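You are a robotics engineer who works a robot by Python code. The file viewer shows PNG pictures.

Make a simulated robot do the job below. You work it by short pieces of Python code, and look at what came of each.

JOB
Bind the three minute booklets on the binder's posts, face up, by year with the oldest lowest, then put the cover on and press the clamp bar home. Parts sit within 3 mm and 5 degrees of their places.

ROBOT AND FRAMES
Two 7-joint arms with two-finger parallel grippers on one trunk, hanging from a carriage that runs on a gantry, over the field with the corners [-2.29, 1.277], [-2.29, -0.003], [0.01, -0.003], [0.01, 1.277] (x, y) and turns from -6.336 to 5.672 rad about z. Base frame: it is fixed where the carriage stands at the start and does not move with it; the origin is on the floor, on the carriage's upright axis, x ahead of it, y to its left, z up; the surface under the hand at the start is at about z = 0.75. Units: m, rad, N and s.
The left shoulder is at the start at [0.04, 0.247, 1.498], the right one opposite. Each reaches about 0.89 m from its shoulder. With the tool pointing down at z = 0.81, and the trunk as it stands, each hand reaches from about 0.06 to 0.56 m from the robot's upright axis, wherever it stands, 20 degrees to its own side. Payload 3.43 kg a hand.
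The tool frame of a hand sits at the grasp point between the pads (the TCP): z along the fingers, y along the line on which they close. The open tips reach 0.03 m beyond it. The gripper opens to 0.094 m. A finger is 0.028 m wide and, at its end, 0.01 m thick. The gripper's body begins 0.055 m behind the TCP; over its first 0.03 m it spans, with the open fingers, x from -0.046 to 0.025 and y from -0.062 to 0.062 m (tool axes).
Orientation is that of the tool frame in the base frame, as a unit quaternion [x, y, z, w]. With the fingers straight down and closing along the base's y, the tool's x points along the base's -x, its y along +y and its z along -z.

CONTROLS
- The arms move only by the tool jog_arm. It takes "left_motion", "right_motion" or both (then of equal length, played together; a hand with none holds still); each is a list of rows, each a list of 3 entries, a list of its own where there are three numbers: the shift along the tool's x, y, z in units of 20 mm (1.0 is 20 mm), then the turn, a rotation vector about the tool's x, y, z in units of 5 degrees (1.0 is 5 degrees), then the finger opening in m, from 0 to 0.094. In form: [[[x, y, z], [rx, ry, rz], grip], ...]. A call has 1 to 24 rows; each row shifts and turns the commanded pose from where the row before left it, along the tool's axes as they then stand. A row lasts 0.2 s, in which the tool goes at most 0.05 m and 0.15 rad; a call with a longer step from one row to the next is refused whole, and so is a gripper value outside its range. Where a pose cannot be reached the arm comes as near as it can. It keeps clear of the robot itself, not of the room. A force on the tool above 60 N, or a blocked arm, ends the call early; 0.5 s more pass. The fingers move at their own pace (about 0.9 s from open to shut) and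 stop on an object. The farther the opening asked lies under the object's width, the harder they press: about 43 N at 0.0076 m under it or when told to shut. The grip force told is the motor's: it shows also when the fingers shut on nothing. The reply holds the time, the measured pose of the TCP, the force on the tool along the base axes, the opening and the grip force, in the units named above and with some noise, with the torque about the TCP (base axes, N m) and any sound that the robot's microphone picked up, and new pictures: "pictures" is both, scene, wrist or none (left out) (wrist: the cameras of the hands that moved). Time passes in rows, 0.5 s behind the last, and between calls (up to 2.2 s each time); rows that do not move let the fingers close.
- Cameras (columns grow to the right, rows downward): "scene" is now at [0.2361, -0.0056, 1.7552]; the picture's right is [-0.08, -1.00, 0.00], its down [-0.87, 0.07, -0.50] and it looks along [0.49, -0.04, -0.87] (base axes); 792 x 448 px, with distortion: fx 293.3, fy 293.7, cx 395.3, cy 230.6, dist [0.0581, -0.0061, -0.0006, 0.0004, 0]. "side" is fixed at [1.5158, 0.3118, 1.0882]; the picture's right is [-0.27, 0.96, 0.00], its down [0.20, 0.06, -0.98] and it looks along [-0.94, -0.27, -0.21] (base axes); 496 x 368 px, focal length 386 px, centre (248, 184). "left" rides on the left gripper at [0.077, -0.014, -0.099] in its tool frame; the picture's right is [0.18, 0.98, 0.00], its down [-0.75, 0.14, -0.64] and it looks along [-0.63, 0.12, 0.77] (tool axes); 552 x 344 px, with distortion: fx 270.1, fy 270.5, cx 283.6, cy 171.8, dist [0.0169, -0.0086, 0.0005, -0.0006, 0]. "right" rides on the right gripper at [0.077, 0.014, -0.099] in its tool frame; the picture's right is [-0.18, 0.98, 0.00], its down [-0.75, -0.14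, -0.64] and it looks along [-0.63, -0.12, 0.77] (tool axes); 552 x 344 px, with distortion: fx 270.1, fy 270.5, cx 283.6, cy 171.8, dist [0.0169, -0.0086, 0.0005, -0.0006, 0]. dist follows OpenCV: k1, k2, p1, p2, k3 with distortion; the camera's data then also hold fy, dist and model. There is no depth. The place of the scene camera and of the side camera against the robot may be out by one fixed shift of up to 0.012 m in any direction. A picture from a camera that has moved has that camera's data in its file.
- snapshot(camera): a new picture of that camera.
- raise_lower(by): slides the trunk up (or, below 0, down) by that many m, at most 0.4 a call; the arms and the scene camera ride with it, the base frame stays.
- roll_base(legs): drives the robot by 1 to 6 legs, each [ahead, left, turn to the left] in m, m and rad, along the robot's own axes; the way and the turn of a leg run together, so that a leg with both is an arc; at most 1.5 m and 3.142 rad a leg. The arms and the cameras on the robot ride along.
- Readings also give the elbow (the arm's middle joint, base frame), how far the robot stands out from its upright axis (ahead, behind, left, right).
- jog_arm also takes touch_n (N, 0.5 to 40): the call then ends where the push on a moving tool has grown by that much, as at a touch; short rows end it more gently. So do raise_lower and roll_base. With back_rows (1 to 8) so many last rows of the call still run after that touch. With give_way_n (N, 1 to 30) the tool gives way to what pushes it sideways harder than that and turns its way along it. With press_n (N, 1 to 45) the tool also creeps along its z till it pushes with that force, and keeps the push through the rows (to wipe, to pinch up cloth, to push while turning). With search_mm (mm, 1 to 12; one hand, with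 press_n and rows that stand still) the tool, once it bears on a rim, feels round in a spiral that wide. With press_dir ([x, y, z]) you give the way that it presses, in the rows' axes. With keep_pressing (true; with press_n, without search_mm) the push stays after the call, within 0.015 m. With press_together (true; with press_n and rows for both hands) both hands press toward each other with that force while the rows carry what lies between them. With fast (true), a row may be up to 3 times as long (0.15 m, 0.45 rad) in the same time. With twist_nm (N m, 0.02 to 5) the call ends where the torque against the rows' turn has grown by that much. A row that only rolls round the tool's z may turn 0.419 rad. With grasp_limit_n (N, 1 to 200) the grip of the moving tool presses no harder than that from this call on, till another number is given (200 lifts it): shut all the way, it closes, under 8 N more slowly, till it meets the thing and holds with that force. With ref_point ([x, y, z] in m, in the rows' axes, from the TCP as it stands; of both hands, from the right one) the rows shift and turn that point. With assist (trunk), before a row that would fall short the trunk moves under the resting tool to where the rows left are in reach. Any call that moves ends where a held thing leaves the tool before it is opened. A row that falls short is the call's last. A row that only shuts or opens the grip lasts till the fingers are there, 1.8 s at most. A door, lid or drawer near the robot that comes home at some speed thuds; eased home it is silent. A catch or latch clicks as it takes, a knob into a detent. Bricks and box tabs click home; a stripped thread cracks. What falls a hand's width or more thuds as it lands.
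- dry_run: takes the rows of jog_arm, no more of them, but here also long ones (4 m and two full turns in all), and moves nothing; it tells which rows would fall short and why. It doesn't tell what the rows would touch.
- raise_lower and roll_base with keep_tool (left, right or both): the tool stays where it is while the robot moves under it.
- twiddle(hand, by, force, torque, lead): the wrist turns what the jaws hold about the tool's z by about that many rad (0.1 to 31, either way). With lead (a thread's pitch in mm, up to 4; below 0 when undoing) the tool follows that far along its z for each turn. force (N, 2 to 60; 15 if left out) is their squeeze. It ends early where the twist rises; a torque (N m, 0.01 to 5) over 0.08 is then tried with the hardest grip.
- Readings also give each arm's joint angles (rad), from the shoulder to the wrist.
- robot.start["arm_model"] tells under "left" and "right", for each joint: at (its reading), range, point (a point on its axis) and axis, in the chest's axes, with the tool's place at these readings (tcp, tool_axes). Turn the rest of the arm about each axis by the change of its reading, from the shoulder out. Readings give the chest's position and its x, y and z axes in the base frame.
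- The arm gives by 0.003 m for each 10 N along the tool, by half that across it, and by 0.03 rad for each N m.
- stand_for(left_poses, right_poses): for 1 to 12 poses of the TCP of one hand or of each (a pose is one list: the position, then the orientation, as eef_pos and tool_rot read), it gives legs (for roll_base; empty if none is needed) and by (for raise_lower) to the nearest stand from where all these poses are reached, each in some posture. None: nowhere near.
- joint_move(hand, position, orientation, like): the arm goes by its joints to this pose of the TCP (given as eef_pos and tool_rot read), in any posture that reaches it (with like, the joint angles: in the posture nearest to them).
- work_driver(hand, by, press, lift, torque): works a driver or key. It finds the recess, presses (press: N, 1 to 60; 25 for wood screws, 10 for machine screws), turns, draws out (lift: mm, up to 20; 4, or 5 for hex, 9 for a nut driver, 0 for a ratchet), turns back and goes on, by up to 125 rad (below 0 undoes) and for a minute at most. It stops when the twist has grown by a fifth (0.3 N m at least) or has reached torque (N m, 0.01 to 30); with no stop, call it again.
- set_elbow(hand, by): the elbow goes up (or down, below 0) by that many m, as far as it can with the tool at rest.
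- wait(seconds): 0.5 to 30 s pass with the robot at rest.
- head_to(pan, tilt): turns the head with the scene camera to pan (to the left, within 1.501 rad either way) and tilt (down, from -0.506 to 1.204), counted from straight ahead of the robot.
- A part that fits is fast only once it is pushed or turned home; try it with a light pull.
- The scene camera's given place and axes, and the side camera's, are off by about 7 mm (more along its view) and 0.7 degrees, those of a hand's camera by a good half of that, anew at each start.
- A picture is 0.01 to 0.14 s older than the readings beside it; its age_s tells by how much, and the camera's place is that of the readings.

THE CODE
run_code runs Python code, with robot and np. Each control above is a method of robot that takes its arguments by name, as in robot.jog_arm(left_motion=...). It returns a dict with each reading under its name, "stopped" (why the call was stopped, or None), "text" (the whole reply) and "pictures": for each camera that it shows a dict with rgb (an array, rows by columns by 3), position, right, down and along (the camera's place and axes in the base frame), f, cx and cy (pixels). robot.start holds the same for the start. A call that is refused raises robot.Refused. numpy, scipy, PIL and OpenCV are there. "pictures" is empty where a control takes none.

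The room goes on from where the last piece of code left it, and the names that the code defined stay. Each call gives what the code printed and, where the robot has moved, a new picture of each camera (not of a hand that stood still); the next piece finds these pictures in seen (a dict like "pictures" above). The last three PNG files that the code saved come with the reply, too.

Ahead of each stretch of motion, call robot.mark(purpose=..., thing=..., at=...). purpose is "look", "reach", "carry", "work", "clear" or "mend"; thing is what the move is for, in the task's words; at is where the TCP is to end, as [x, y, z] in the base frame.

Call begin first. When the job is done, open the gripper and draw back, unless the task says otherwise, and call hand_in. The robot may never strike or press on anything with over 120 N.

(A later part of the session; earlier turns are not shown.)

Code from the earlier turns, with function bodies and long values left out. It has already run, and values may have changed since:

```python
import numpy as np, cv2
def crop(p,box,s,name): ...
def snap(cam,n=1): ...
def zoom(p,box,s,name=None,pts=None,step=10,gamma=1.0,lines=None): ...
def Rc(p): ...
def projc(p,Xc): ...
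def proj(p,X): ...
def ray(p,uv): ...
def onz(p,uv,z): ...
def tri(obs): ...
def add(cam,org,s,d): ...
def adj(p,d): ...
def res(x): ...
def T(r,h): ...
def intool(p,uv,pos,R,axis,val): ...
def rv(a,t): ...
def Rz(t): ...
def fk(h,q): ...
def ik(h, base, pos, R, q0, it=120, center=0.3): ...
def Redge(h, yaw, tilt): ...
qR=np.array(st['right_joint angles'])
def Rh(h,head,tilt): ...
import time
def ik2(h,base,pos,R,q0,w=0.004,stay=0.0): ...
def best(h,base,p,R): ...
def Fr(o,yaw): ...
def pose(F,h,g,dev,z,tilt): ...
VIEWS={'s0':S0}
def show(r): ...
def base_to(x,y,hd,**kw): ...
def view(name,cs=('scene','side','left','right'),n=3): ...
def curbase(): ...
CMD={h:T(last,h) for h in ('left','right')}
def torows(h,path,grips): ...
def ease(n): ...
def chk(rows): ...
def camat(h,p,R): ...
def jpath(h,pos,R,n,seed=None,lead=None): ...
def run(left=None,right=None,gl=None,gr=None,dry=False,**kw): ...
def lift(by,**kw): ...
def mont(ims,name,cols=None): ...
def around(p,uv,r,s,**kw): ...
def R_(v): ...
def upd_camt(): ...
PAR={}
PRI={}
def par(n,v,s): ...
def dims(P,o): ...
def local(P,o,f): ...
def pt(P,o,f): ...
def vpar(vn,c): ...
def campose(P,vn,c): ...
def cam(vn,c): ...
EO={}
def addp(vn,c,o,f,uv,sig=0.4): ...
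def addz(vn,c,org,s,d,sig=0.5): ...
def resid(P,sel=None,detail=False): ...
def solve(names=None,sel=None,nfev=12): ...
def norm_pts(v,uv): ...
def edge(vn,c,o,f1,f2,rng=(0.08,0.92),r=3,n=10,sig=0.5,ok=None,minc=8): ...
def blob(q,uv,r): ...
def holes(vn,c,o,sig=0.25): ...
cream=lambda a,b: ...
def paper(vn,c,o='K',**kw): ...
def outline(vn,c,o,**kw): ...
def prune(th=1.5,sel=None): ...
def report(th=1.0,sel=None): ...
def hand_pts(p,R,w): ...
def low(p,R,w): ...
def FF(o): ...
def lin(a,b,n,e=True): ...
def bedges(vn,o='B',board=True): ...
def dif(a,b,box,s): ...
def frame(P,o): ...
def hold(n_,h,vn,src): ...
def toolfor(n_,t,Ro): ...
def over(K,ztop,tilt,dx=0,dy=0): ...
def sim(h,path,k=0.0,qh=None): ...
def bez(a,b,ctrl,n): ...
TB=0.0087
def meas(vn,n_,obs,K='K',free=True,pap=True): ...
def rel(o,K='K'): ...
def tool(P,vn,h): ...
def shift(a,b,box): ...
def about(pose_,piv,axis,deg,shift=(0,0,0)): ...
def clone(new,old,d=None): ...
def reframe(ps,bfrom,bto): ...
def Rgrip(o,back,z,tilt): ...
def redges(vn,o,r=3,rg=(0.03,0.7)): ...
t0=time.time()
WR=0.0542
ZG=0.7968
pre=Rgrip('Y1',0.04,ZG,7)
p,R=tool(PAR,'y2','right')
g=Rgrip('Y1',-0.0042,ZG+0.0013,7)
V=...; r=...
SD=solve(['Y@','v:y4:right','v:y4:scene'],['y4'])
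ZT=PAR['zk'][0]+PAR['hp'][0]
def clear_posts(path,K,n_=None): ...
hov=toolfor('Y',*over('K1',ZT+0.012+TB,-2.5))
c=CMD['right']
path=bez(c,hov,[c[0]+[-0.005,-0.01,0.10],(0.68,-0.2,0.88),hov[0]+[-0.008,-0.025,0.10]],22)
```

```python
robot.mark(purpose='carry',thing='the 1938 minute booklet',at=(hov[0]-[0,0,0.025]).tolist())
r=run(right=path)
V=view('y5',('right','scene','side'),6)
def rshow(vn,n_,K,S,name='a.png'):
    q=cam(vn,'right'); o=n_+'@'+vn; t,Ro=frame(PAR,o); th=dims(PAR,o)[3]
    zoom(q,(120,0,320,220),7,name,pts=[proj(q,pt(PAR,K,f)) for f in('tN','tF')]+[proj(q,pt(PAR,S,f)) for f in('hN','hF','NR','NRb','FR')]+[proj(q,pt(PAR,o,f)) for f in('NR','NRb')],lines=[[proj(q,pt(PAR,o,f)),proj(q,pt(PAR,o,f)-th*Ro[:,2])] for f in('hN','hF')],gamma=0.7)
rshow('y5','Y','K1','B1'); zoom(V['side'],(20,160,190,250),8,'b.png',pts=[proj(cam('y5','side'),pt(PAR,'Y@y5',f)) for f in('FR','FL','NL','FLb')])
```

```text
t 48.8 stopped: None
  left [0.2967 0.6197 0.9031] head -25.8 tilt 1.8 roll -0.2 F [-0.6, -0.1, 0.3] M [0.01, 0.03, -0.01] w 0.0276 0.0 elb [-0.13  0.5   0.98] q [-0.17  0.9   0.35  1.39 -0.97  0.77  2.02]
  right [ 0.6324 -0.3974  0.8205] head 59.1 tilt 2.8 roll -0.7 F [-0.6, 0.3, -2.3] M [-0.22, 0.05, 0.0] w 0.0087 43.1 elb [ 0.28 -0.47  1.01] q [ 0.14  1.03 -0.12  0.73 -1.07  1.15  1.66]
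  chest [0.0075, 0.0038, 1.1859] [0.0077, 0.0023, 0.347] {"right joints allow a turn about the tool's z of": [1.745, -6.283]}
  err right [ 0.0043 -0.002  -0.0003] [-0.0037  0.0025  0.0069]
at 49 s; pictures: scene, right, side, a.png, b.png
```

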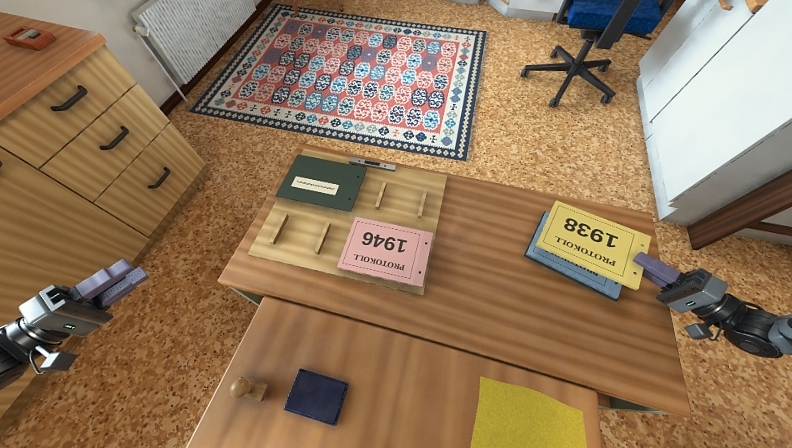

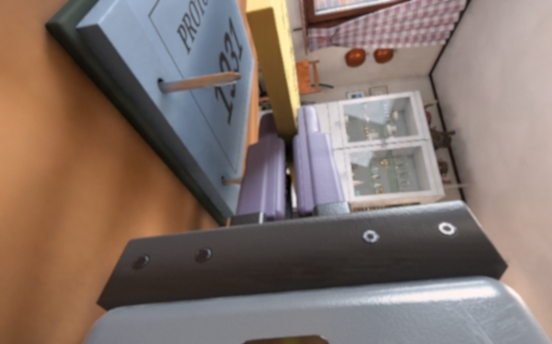

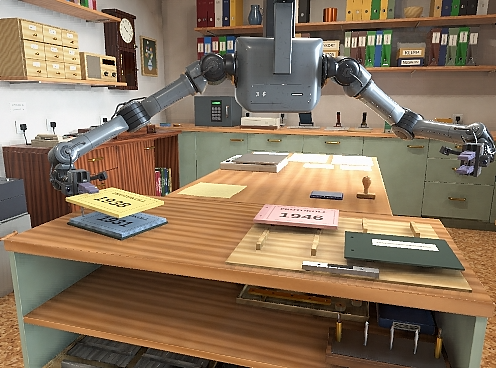

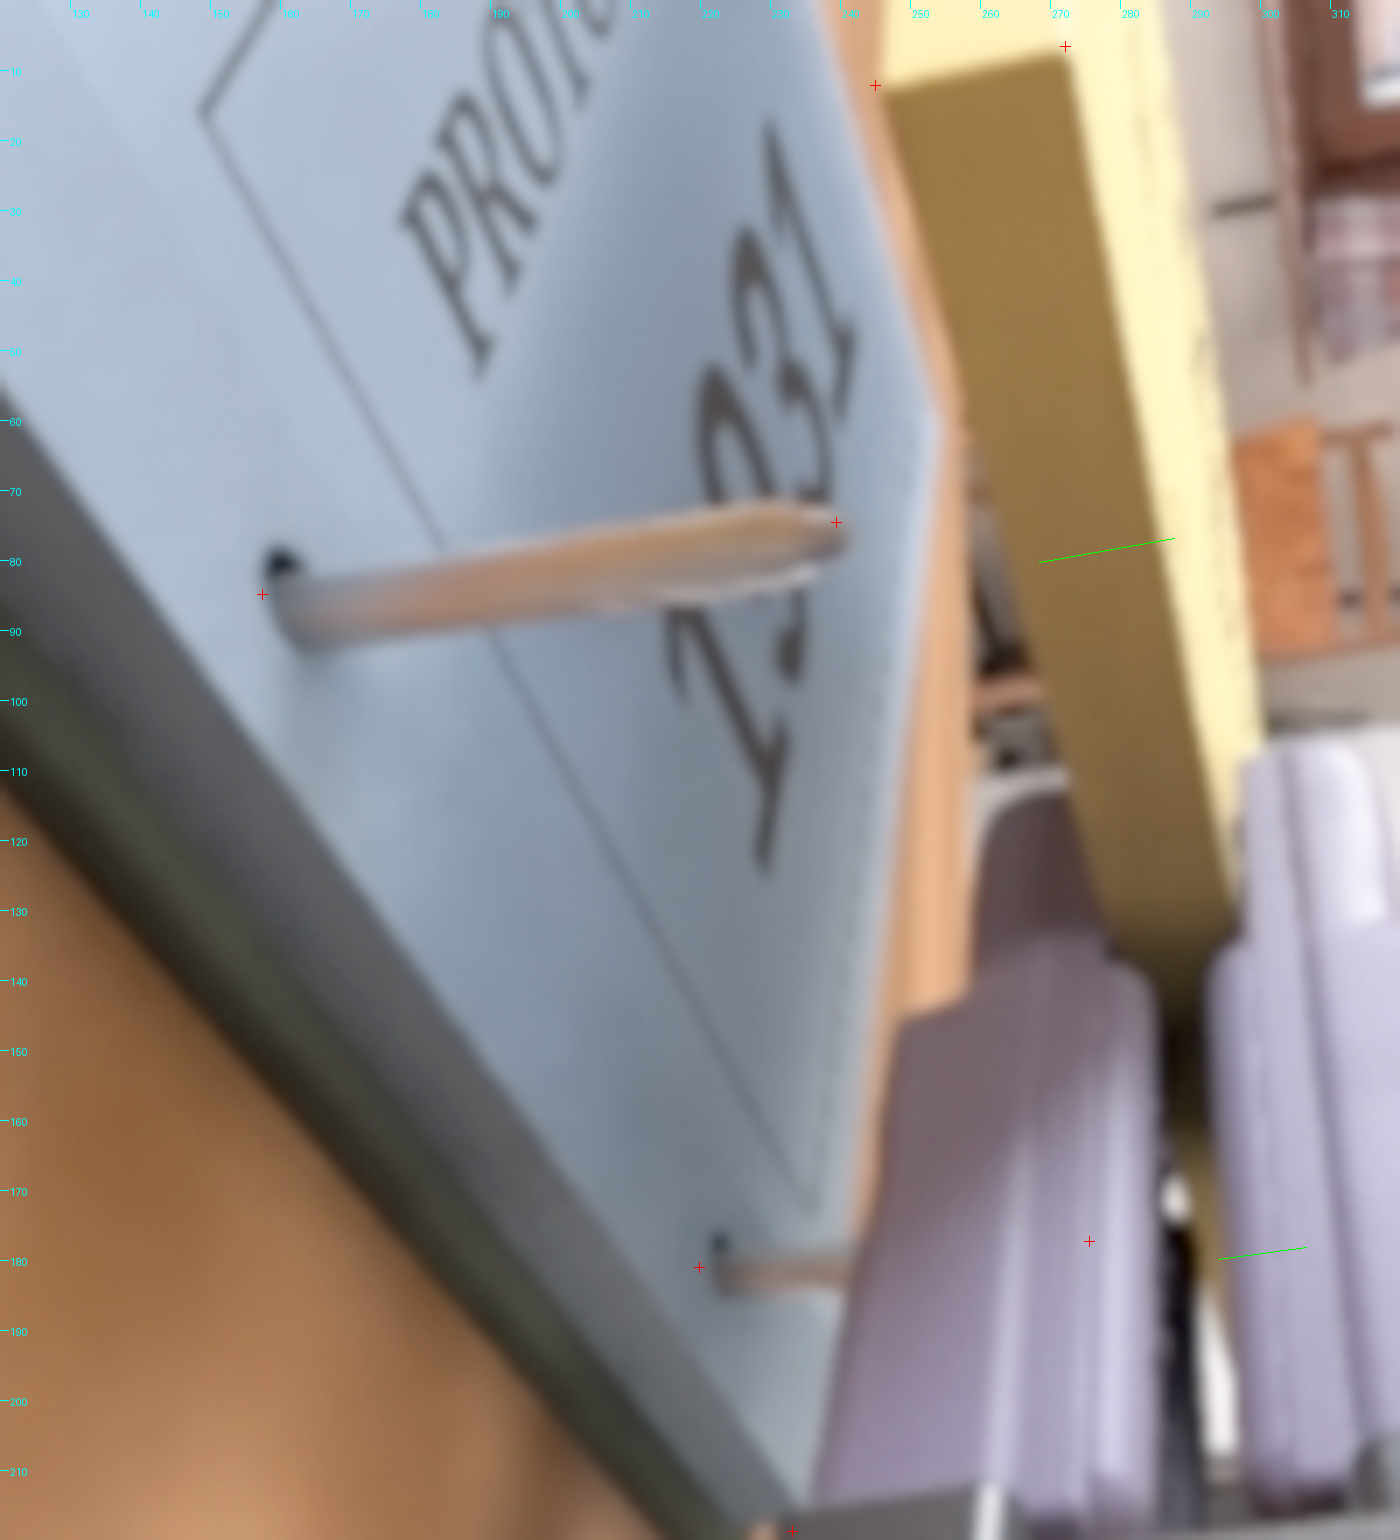

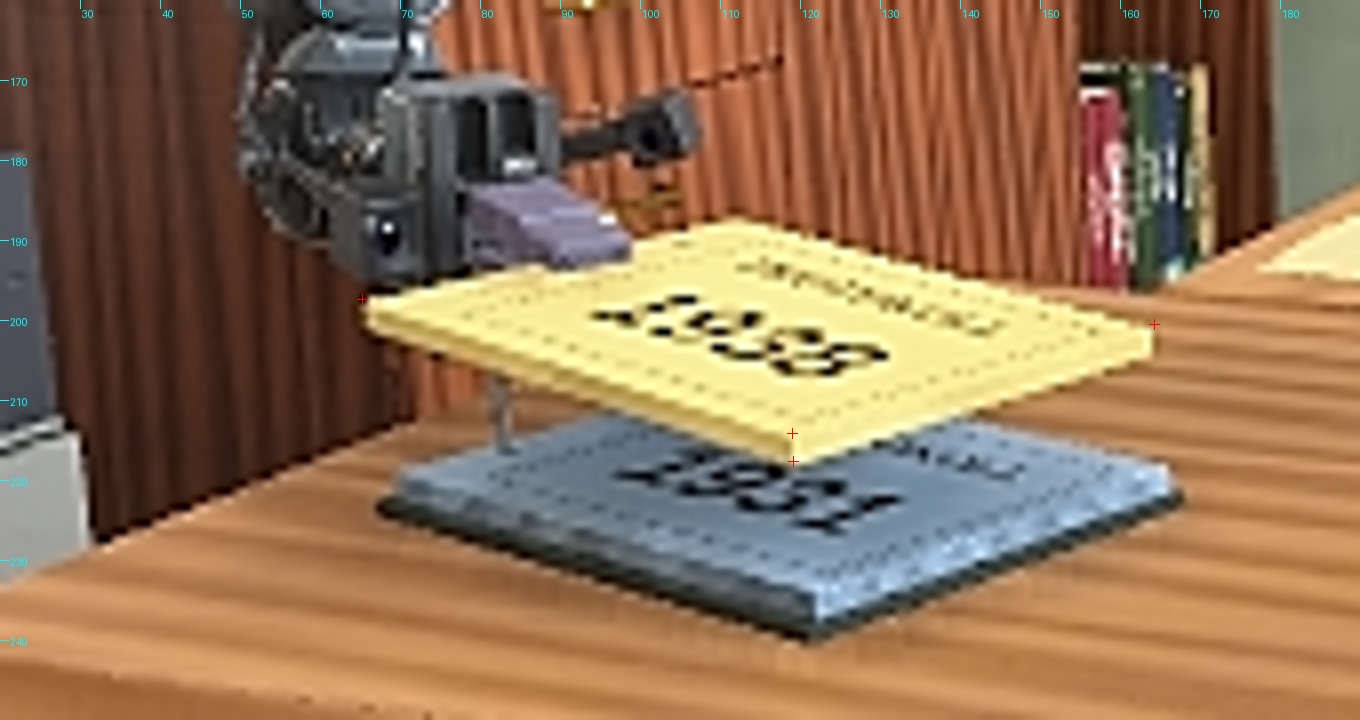

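```python
def addl(vn,c,o,f1,f2,org,s,uvs,sig=0.4):
    vpar(vn,c); EO.setdefault((vn,c),{})[o,f1,f2]=(norm_pts(VIEWS[vn][c],[(org[0]+u/s,org[1]+v/s) for u,v in uvs]),sig)
PRI['B1']=(np.r_[PAR['B1'][:2],PAR['zk'][0]+TB,0,0,PAR['B1'][5]],np.array([.01,.01,.0005,.001,.001,.01]))
addz('y5','right',(120,0),7,{'K1.tN':(850,535),'B1.hN':(295,600),'B1.hF':(724,1262),'Y@y5.NR':(1067,53),'Y@y5.NRb':(880,96),'B1.FL':(945,415)},0.6)
addl('y5','right','K1','hN','tN',(120,0),7,[(400,603),(700,558)]); addl('y5','right','K1','hF','tF',(120,0),7,[(780,1269),(830,1265)])
addl('y0','right','K1','hN','tN',(80,30),8,[(620,521),(830,497)]); addl('y0','right','K1','hF','tF',(80,30),8,[(1000,826),(1080,821)])
holes('y5','scene','Y@y5')
names=['Y@','K1','B1','v:y5:right','v:y5:scene','v:y4:right','v:y4:scene','v:y0:right','v:y0:scene','v:h5:left','v:h5:scene']
solve(names,['y4','y5','y0','h5']); outline('y5','scene','Y@y5',r=2,n=8); redges('y5','Y@y5',3,(0.02,0.25)); edge('y5','right','B1','NR','FR',n=10,rng=(0.03,0.8)); edge('y5','right','B1','FR','FL',n=10,rng=(0.3,0.9))
SD=solve(names,['y4','y5','y0','h5']); report(0.8,['y5','y0']); print(PAR['K1'],PAR['B1'],PAR['Y@']); rel('Y@y5','K1')
```

```text
rms 0.5842579350843164 328
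rms 0.62796298598536 376
('y0', 'left') 3 {('Y1', 'FL', 'FR'): [0.2, 0.3, -0.3, -0.1, -0.0, 0.4, -1.6, -0.5, -0.1]}
('y0', 'right') 8 {('K1', 'NRb'): [0.0, 1.1]}
('y0', 'scene') 11 {}
('y5', 'right') 12 {('K1', 'tN'): [0.9, -0.2], ('B1', 'FL'): [-0.1, 1.5], ('Y@y5', 'NRb', 'FRb'): [-0.1, 0.0, -0.2, 1.7, -0.0, -0.2], ('B1', 'FR', 'FL'): [2.2, 0.1, 0.3, 0.0, -0.2, -0.2, -0.1, -0.0, -0.0, 0.0]}
('y5', 'scene') 4 {}
[ 0.6411 -0.3766 -0.2939] [ 0.6403 -0.3754  0.7649  0.0004  0.001  -0.2956] [-0.0017  0.0039  0.0223  0.0005  0.001   0.0006]
hole top - tip (mm) [array([ 2.9717, -1.5365, 19.8679]), array([ 2.9716, -1.5462, 19.7362])] [-2.8375  0.0944 -0.0047]
at 49 s; pictures: none, as the robot has not moved
```

```python
CMD['right']=tool(PAR,'y5','right')
r=run(right=lin(CMD['right'],toolfor('Y',*over('K1',ZT+0.003+TB,-3,0.0004,0)),2))
V=view('y6',('right','scene'),6)
def rtrack(vn,S,K):
    for rr in(6,3):
        edge(vn,'right',S,'NR','FR',n=10,rng=(0.03,0.7),r=rr); edge(vn,'right',S,'NR','NL',n=8,rng=(0.01,0.1),r=rr,minc=3); edge(vn,'right',S,'FR','FL',n=10,rng=(0.5,0.8),r=3)
        solve(['v:%s:right'%vn],[vn])
rtrack('y6','B1','K1'); report(0.8,['y6']); rel('Y@y6','K1'); rshow('y6','Y','K1','B1')
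```

```text
t 49.7 stopped: None
  left [0.2968 0.6199 0.9033] head -25.8 tilt 1.8 roll -0.2 F [-0.6, 0.8, 0.4] M [0.0, -0.01, -0.02] w 0.0276 0.0 elb [-0.13  0.5   0.98] q [-0.17  0.9   0.35  1.39 -0.97  0.77  2.02]
  right [ 0.6309 -0.3945  0.812 ] head 59.1 tilt 2.8 roll -0.7 F [0.3, 0.0, -1.3] M [-0.24, 0.05, -0.03] w 0.0087 42.1 elb [ 0.28 -0.47  1.01] q [ 0.14  1.02 -0.14  0.72 -1.05  1.16  1.66]
  chest [0.0076, 0.0039, 1.1859] [0.0077, 0.0023, 0.347] {"right joints allow a turn about the tool's z of": [1.745, -6.283]}
  err right [0.0024 0.0006 0.0001] [0.0036 0.0003 0.0021]
rms 0.304987225341847 15
rms 0.4434389527736922 20
('y6', 'right') 2 {}
hole top - tip (mm) [array([ 0.8613,  1.1643, 11.9296]), array([ 0.8612,  1.272 , 11.8756])] [-2.7973  0.0368  0.078 ]
at 50 s; pictures: scene, right, side, a.png
```

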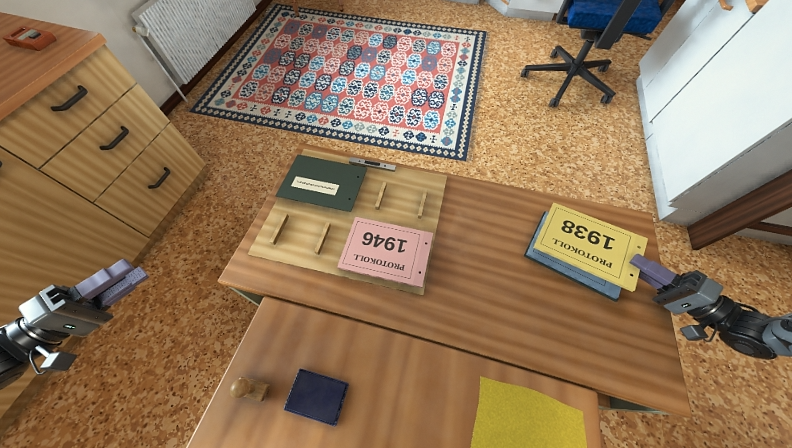

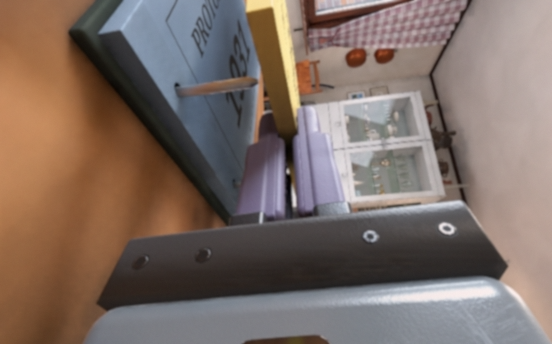

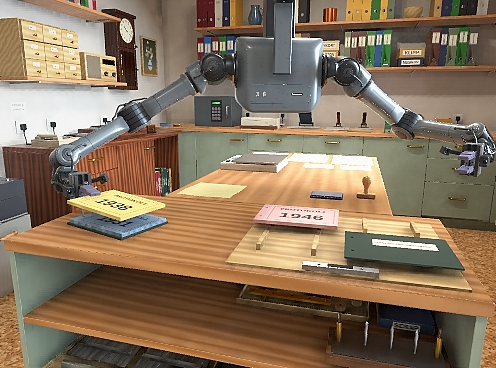

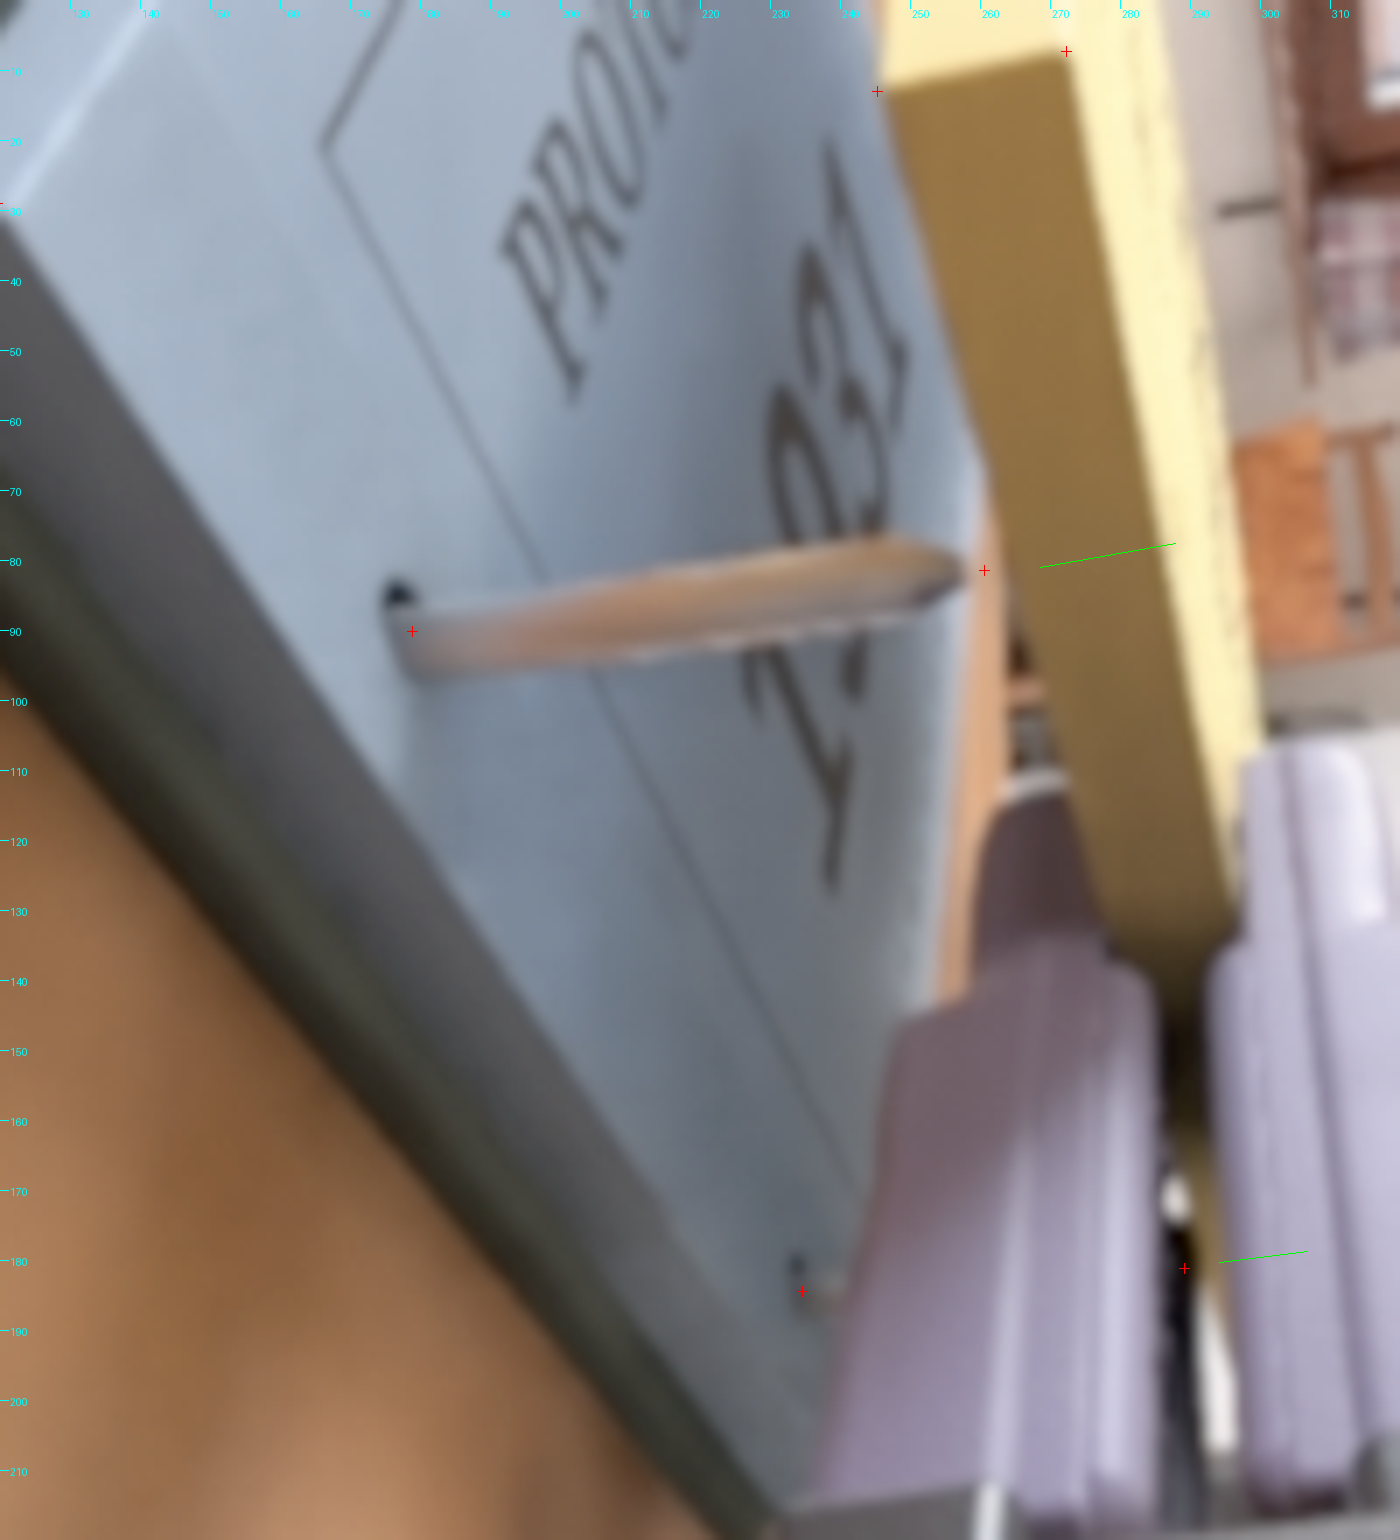

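```python
addz('y6','right',(120,0),7,{'K1.tN':(970,572),'B1.hN':(407,630),'B1.hF':(802,1284),'B1.NR':(2,212)},0.6); solve(['v:y6:right'],['y6']); rel('Y@y6','K1')
CMD['right']=tool(PAR,'y6','right')
a=toolfor('Y',*over('K1',ZT+0.001+TB,-3,0.0002,0.0005)); b=toolfor('Y',*over('K1',ZT,-4.5,0.0002,0.0003)); c=toolfor('Y',*over('K1',0.7975,-6.3,0.0002,0.0005)); print(c[0],low(*c,0.009))
r=run(right=[a]+lin(a,b,3,False)+lin(b,c,2,False),touch_n=3)
V=view('y7',('right','scene','side'),5)
rtrack('y7','B1','K1'); rel('Y@y7','K1'); rshow('y7','Y','K1','B1'); p,R=tool(PAR,'y7','right'); print(low(p,R,0.009),low(p,R,0.03))
mont([zoom(V['side'],(40,170,190,250),6),zoom(V['scene'],(515,195,675,305),5)],'b.png')
```

```text
rms 0.814884852873068 28
hole top - tip (mm) [array([ 0.5659,  0.5547, 12.3914]), array([ 0.5658,  0.6338, 12.3127])] [-2.8019  0.0549  0.0579]
[ 0.6284 -0.3947  0.796 ] {'body': [0.5772, -0.4336, 0.7544], 'thick': [0.6141, -0.3885, 0.7761], 'tip': [0.6313, -0.3635, 0.778]}
t 51.3 stopped: None
  left [0.2966 0.6199 0.9032] head -25.8 tilt 1.8 roll -0.2 F [-0.7, -0.6, 0.0] M [0.0, 0.0, 0.02] w 0.0276 0.0 elb [-0.13  0.5   0.98] q [-0.17  0.9   0.35  1.39 -0.97  0.77  2.02]
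  right [ 0.6291 -0.3939  0.7968] head 59.0 tilt 6.1 roll -1.5 F [0.8, 0.3, -3.2] M [-0.21, 0.09, 0.0] w 0.0087 43.3 elb [ 0.28 -0.46  1.01] q [ 0.15  1.02 -0.17  0.72 -1.03  1.11  1.65]
  chest [0.0075, 0.0039, 1.1859] [0.0077, 0.0023, 0.347] {"right joints allow a turn about the tool's z of": [1.745, -6.283]}
  err right [0.0007 0.0008 0.0008] [0.0018 0.001  0.0026]
rms 3.3746787392133877 13
rms 1.5473456734193016 13
hole top - tip (mm) [array([ 0.9134,  1.1601, -4.4589]), array([ 0.9133,  1.2923, -4.5192])] [-6.2682  0.038   0.0969]
{'body': [0.5782, -0.4332, 0.7554], 'thick': [0.615, -0.3881, 0.7771], 'tip': [0.6322, -0.363, 0.779]} {'body': [0.5782, -0.4332, 0.7554], 'thick': [0.6146, -0.3892, 0.7667], 'tip': [0.6319, -0.3641, 0.7685]}
at 51 s; pictures: scene, right, side, a.png, b.png
```

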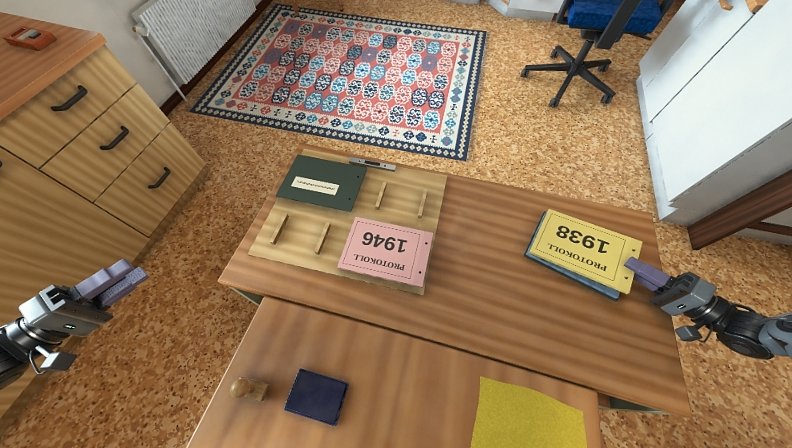

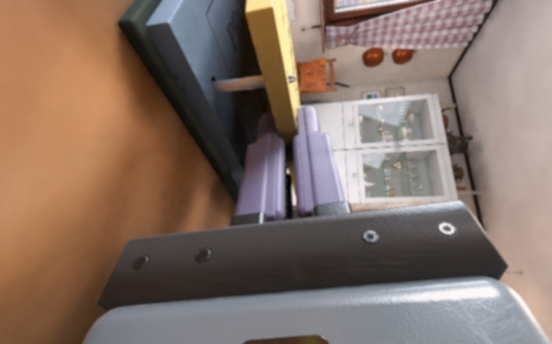

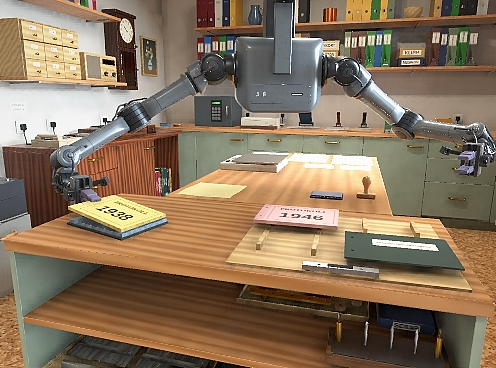

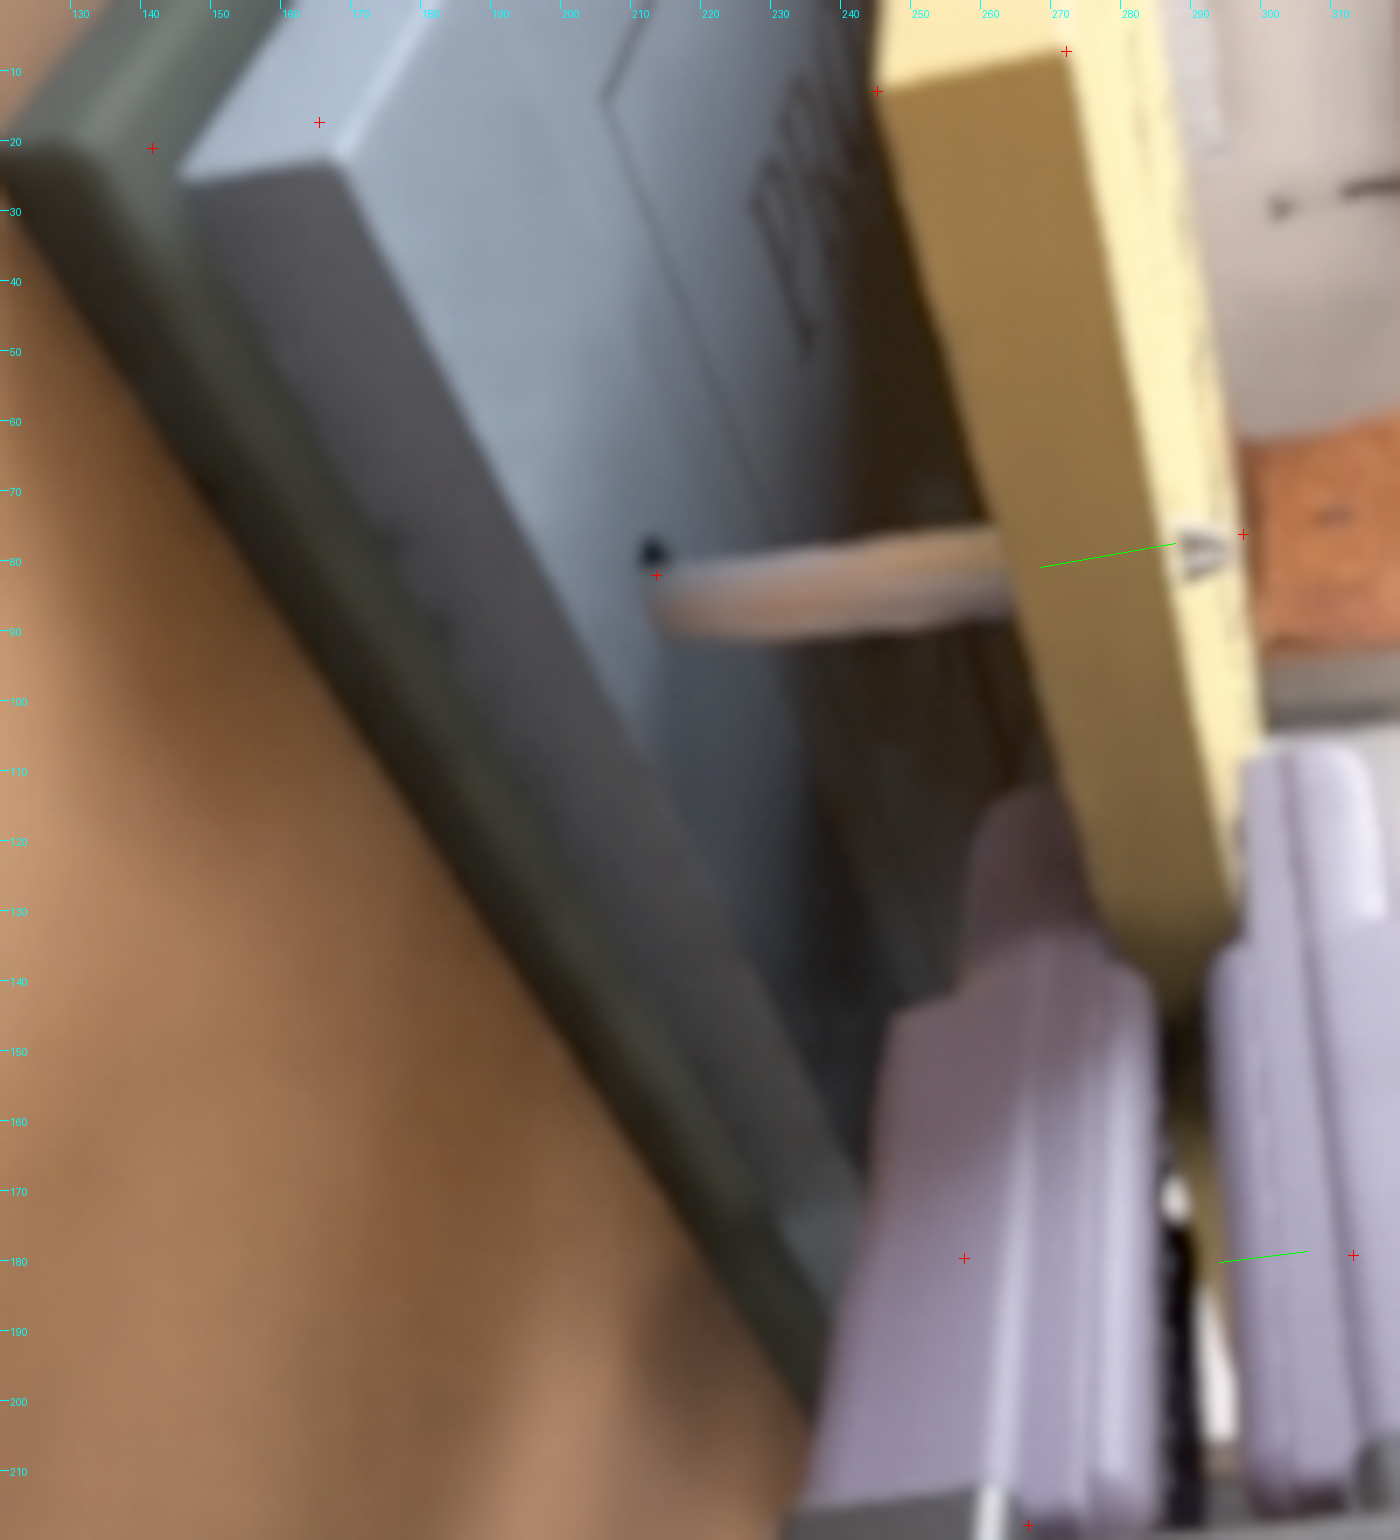

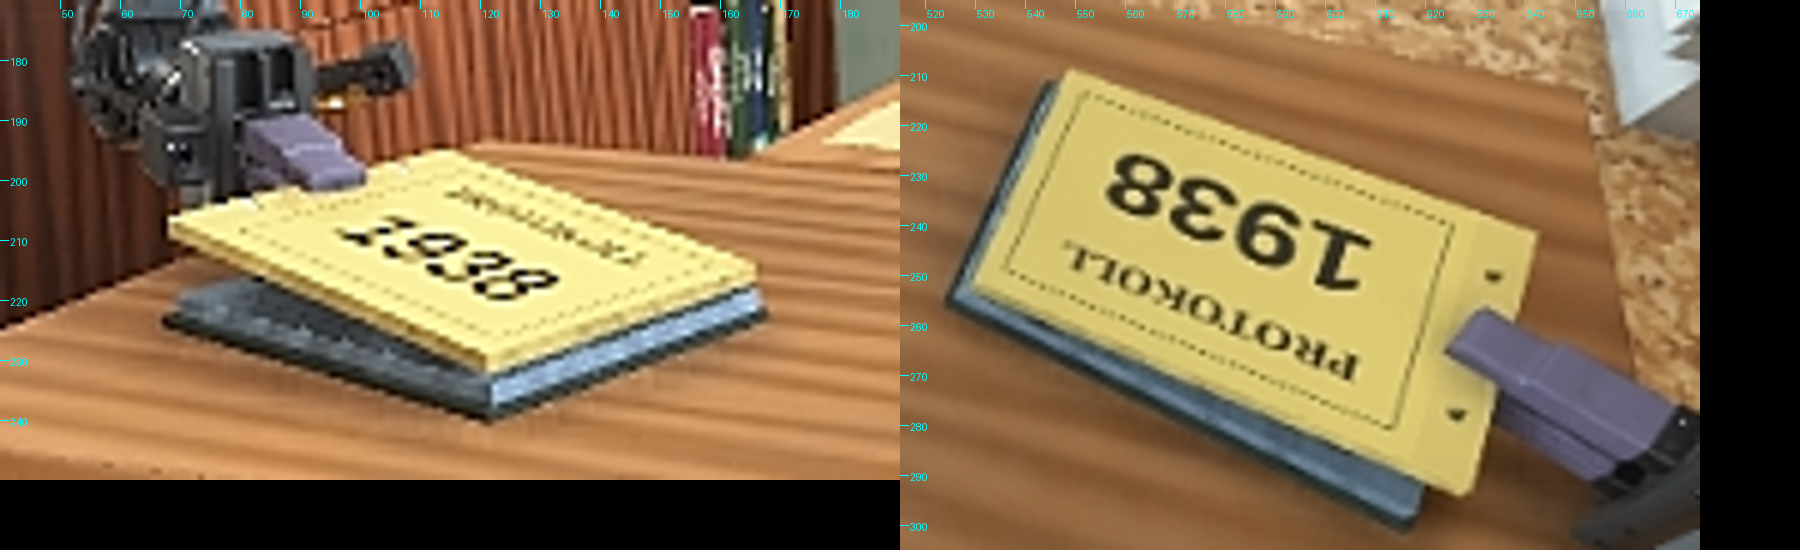

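```python
EO.pop(('y7','right'),None)
def release_right(K,w,thing,dt=(5,8)):
    tK,RK=frame(PAR,K); c=CMD['right']
    piv=c[0]+c[1]@[0,-w/2-0.010,0.03]
    m=about(c,piv,RK[:,0],-dt[0],-0.010*RK[:,1]); e=about(c,piv,RK[:,0],-dt[1],-0.04*RK[:,1])
    print(low(*m,w),low(*e,w))
    robot.mark(purpose='clear',thing=thing,at=e[0].tolist())
    return run(right=[c,c]+lin(c,m,2,False)+lin(m,e,3,False),gr=w)
r=release_right('K1',0.029,'the 1938 minute booklet')
V=view('y8',('right','scene','side'),5)
zoom(V['right'],(100,0,340,240),5,'a.png',gamma=0.7)
mont([zoom(V['side'],(40,170,190,250),6),zoom(V['scene'],(515,195,675,305),5)],'b.png')
```

```text
{'body': [0.5741, -0.4441, 0.7613], 'thick': [0.6108, -0.3993, 0.7684], 'tip': [0.6281, -0.3742, 0.7677]} {'body': [0.5653, -0.4731, 0.7655], 'thick': [0.6021, -0.4279, 0.7698], 'tip': [0.6194, -0.4029, 0.7676]}
t 53.6 stopped: None
  left [0.297  0.6198 0.9032] head -25.8 tilt 1.8 roll -0.2 F [-0.3, -0.5, 0.0] M [-0.02, 0.0, -0.01] w 0.0276 0.0 elb [-0.13  0.5   0.98] q [-0.17  0.9   0.35  1.39 -0.97  0.77  2.02]
  right [ 0.6189 -0.4279  0.8004] head 58.7 tilt 14.0 roll -3.7 F [-0.3, 0.6, -0.1] M [0.02, 0.02, 0.0] w 0.0289 0.1 elb [ 0.27 -0.48  1.03] q [ 0.09  1.09 -0.13  0.74 -1.08  1.03  1.62]
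  chest [0.0078, 0.0038, 1.1859] [0.0077, 0.0023, 0.347] {"right joints allow a turn about the tool's z of": [1.745, -6.283]}
  err right [0.0009 0.0012 0.001 ] [-0.0031 -0.0021  0.0037]
at 54 s; pictures: scene, right, side, a.png, b.png
```

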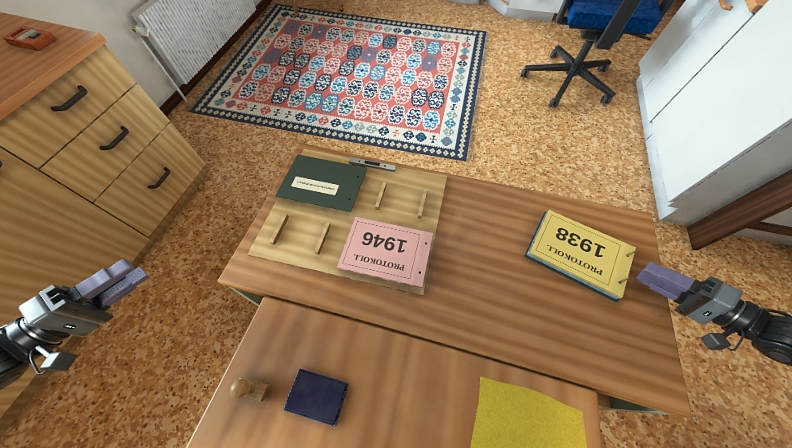

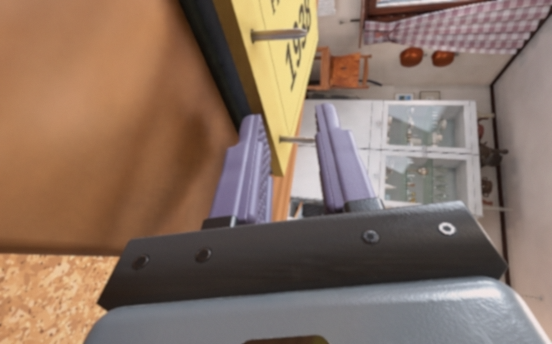

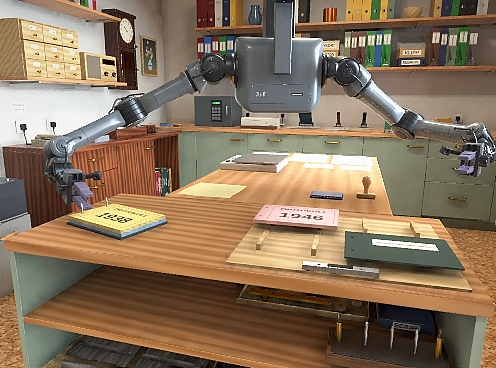

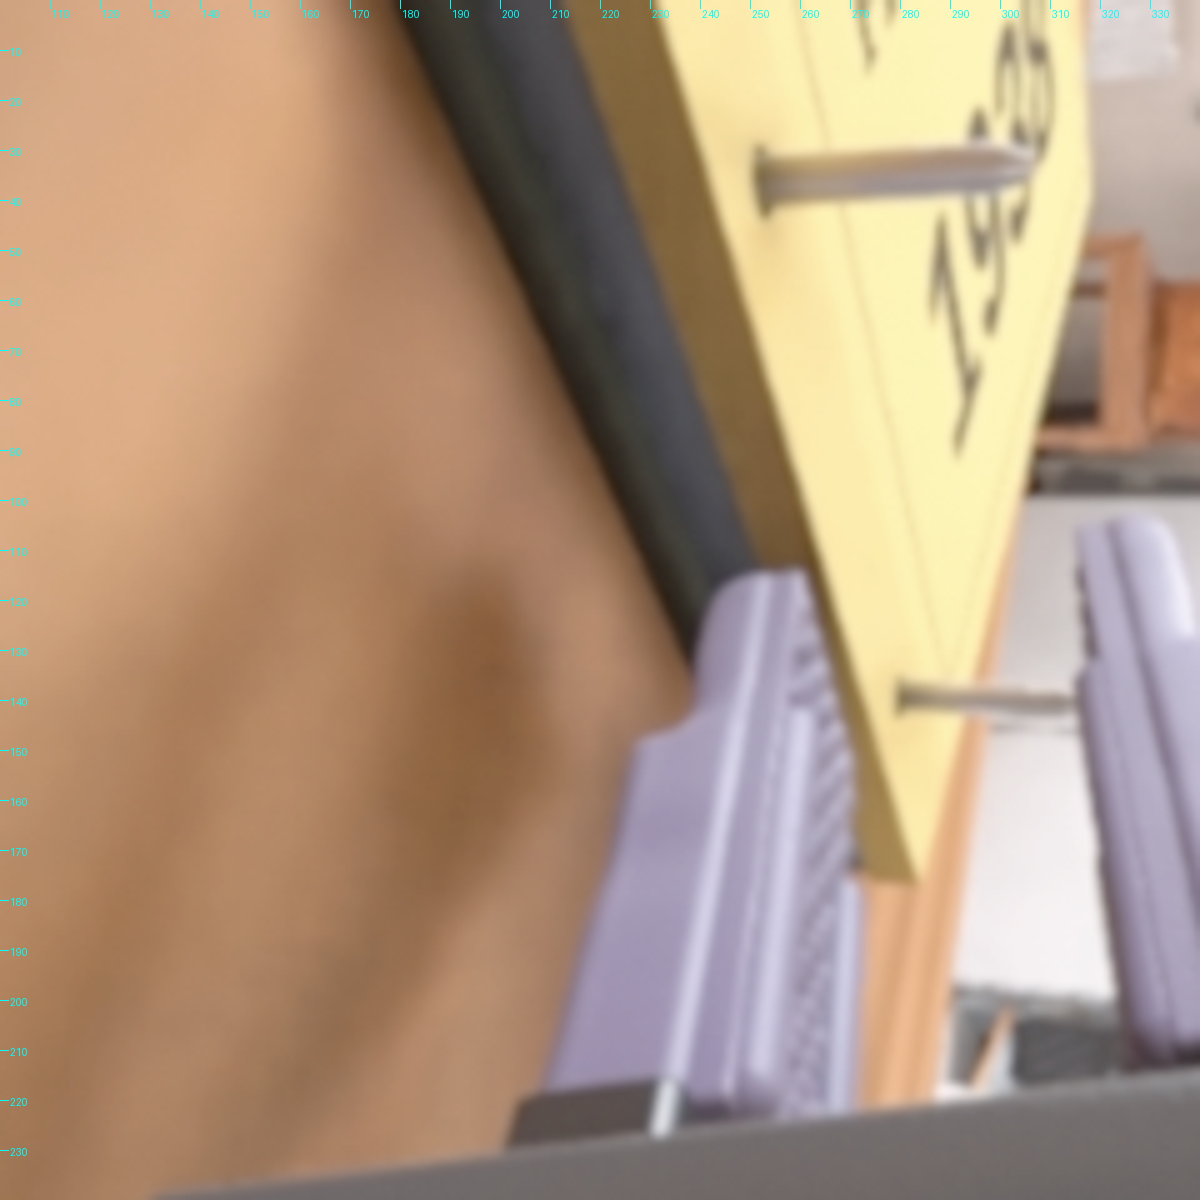

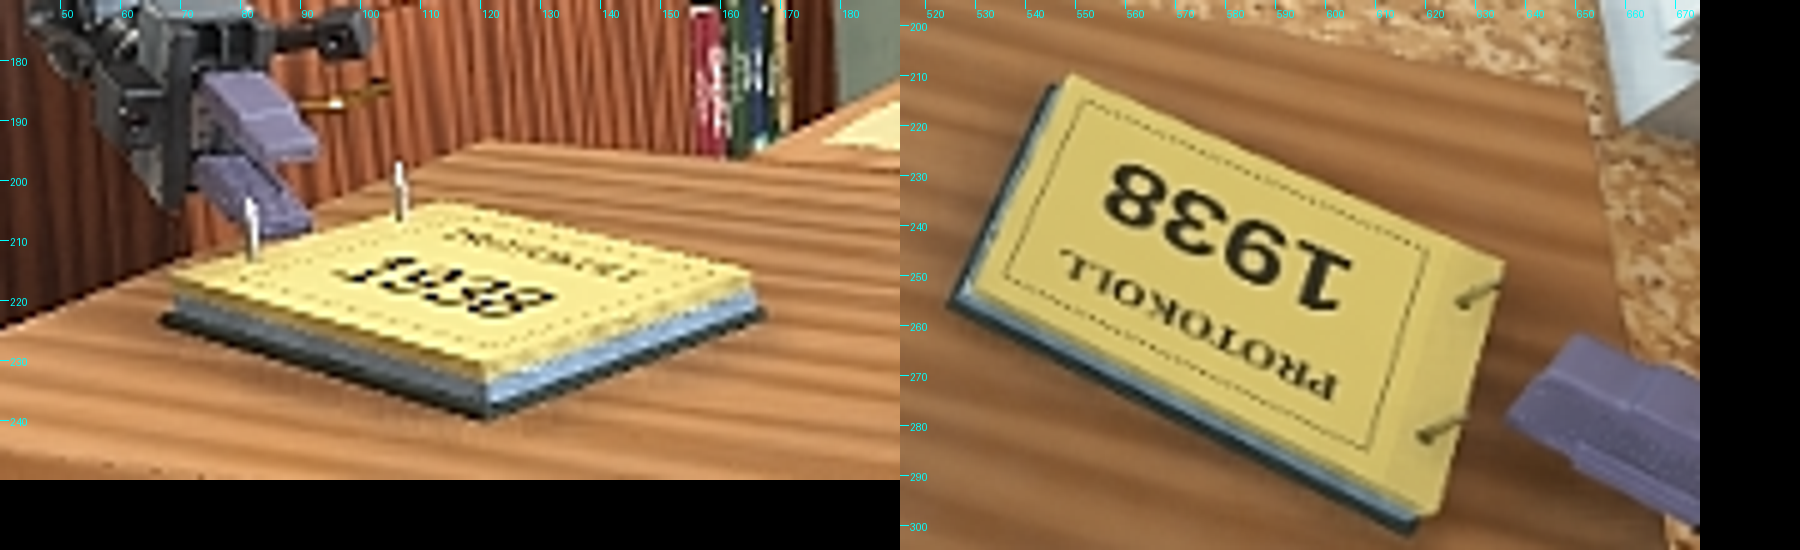

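```python
clone('K2','K1'); par('Y2',np.r_[PAR['K1'][:2],PAR['zk'][0]+2*TB+0.0003,0,0,PAR['K1'][2]],[.01,.01,.001,.001,.001,.02])
addz('y8','right',(100,0),5,{'K2.tN':(1042,165),'Y2.hN':(764,181),'Y2.hF':(902,696),'Y2.FR':(918,882),'Y2.FL':(1094,188)},0.6)
addl('y8','right','K2','hN','tN',(100,0),5,[(820,178),(960,169)]); addl('y8','right','K2','hF','tF',(100,0),5,[(930,697),(1050,704)])
names=['K2','Y2','v:y8:right',vpar('y8','scene')]; solve(names,['y8']); outline('y8','scene','Y2',r=2,n=8); redges('y8','Y2',3,(0.1,0.5)); holes('y8','scene','P1'); outline('y8','scene','P1',r=2,n=8); outline('y8','scene','C1',r=2,n=8)
SD=solve(names,['y8']); report(0.8,['y8']); print(PAR['K2'],SD['K2'],PAR['Y2'])
CMD['right']=tool(PAR,'y8','right'); c=CMD['right']
pre=Rgrip('P1',0.05,ZG+0.007,7)
path=bez(c,pre,[c[0]+[-0.015,-0.02,0.13],(0.54,-0.25,0.89),pre[0]+[-0.01,-0.07,0.03]],20)
print(np.array([p for p,R in path])[::2]); print(clear_posts(path,'K2')); print(sim('right',path,0.03,qR)[::3].round(2))
gs=[0.029]*9+[0.054]*11
if run(right=path,gr=gs,dry=True) and clear_posts(path,'K2').min()>0.02:
    robot.mark(purpose='reach',thing='the 1946 minute booklet',at=Rgrip('P1',-0.004,ZG,7)[0].tolist())
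    r=run(right=path,gr=gs)
    V=view('p1',('right','side','scene'),6)
    for rr in(5,3): pts=redges('p1','P1',rr,(0.1,0.9)); solve(['v:p1:right'],['p1'])
    p,R=tool(PAR,'p1','right'); print(p,p-pre[0],low(p,R,WR),p+R@[0,-WR/2,0.03])
    q=cam('p1','right'); zoom(q,(140,0,340,220),6,'a.png',pts=pts+[proj(q,pt(PAR,'P1',f)) for f in('hN','hF','NR','NRb','FR','FRb')]+[proj(q,pt(PAR,'D','FR'))])
```

```text
rms 0.358458367827463 35
rms 0.3456502895257948 108
('y8', 'right') 9 {('Y2', 'FR'): [0.6, 1.1]}
('y8', 'scene') 9 {}
[ 0.6402 -0.3782 -0.2896] [0.0015 0.0012 0.0133] [ 0.6404 -0.3779  0.7735  0.0002  0.0003 -0.2901]
[[ 0.6177 -0.4294  0.8146]
 [ 0.6104 -0.4231  0.8446]
 [ 0.5979 -0.3977  0.8689]
 [ 0.581  -0.3499  0.8811]
 [ 0.5623 -0.2835  0.8799]
 [ 0.5448 -0.2075  0.8682]
 [ 0.5314 -0.1332  0.851 ]
 [ 0.5235 -0.0703  0.8331]
 [ 0.5208 -0.0242  0.818 ]
 [ 0.5216  0.0043  0.8074]]
[0.034 0.034 0.032 0.033 0.039 0.049 0.059 0.056 0.048 0.06  0.075 0.088 0.099 0.108 0.115 0.125 0.135 0.145 0.153 0.158]
[[ 0.27 -0.48  1.03  0.5  -0.61  0.93  0.05  1.1  -0.03  0.78 -1.14  0.99  1.6 ]
 [ 0.24 -0.49  1.02  0.49 -0.61  0.97 -0.1   1.03  0.35  0.96 -1.34  0.78  1.58]
 [ 0.2  -0.46  0.97  0.47 -0.57  0.97 -0.18  0.82  0.64  1.3  -1.42  0.53  1.72]
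 [ 0.18 -0.41  0.91  0.45 -0.48  0.95 -0.17  0.58  0.65  1.6  -1.41  0.34  1.84]
 [ 0.16 -0.35  0.88  0.44 -0.38  0.91 -0.13  0.38  0.51  1.73 -1.35  0.18  1.83]
 [ 0.17 -0.3   0.86  0.45 -0.3   0.87 -0.07  0.25  0.36  1.7  -1.29  0.07  1.74]
 [ 0.18 -0.27  0.85  0.46 -0.25  0.84 -0.01  0.18  0.28  1.6  -1.27  0.03  1.66]]
max step 0.039971828869892416 0.02156567236982237
every row is in reach
t 58.1 stopped: None
  left [0.2968 0.6197 0.9032] head -25.8 tilt 1.8 roll -0.2 F [-0.2, 0.7, -0.2] M [0.03, -0.05, 0.0] w 0.0276 0.1 elb [-0.13  0.5   0.98] q [-0.17  0.9   0.35  1.39 -0.97  0.77  2.02]
  right [0.5208 0.0139 0.8055] head 77.2 tilt 6.5 roll -1.4 F [-0.2, 0.9, -0.3] M [-0.03, -0.04, -0.02] w 0.0538 0.2 elb [ 0.19 -0.33  0.88] q [-0.04  0.4   0.    1.65 -0.97  0.2   1.79]
  chest [0.0077, 0.0038, 1.1855] [0.0077, 0.0023, 0.347] {"right joints allow a turn about the tool's z of": [1.396, -5.411]}
  err right [-0.0017  0.001   0.0017] [ 0.007   0.0042 -0.0017]
rms 0.4011497449512044 22
rms 0.40036016652460105 22
[0.5204 0.0139 0.8067] [-0.0021  0.001   0.0029] {'body': [0.4839, -0.0393, 0.7656], 'thick': [0.5048, 0.0126, 0.7645], 'tip': [0.5133, 0.0418, 0.7661]} [0.527  0.0399 0.7764]
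at 58 s; pictures: scene, right, side, a.png
```

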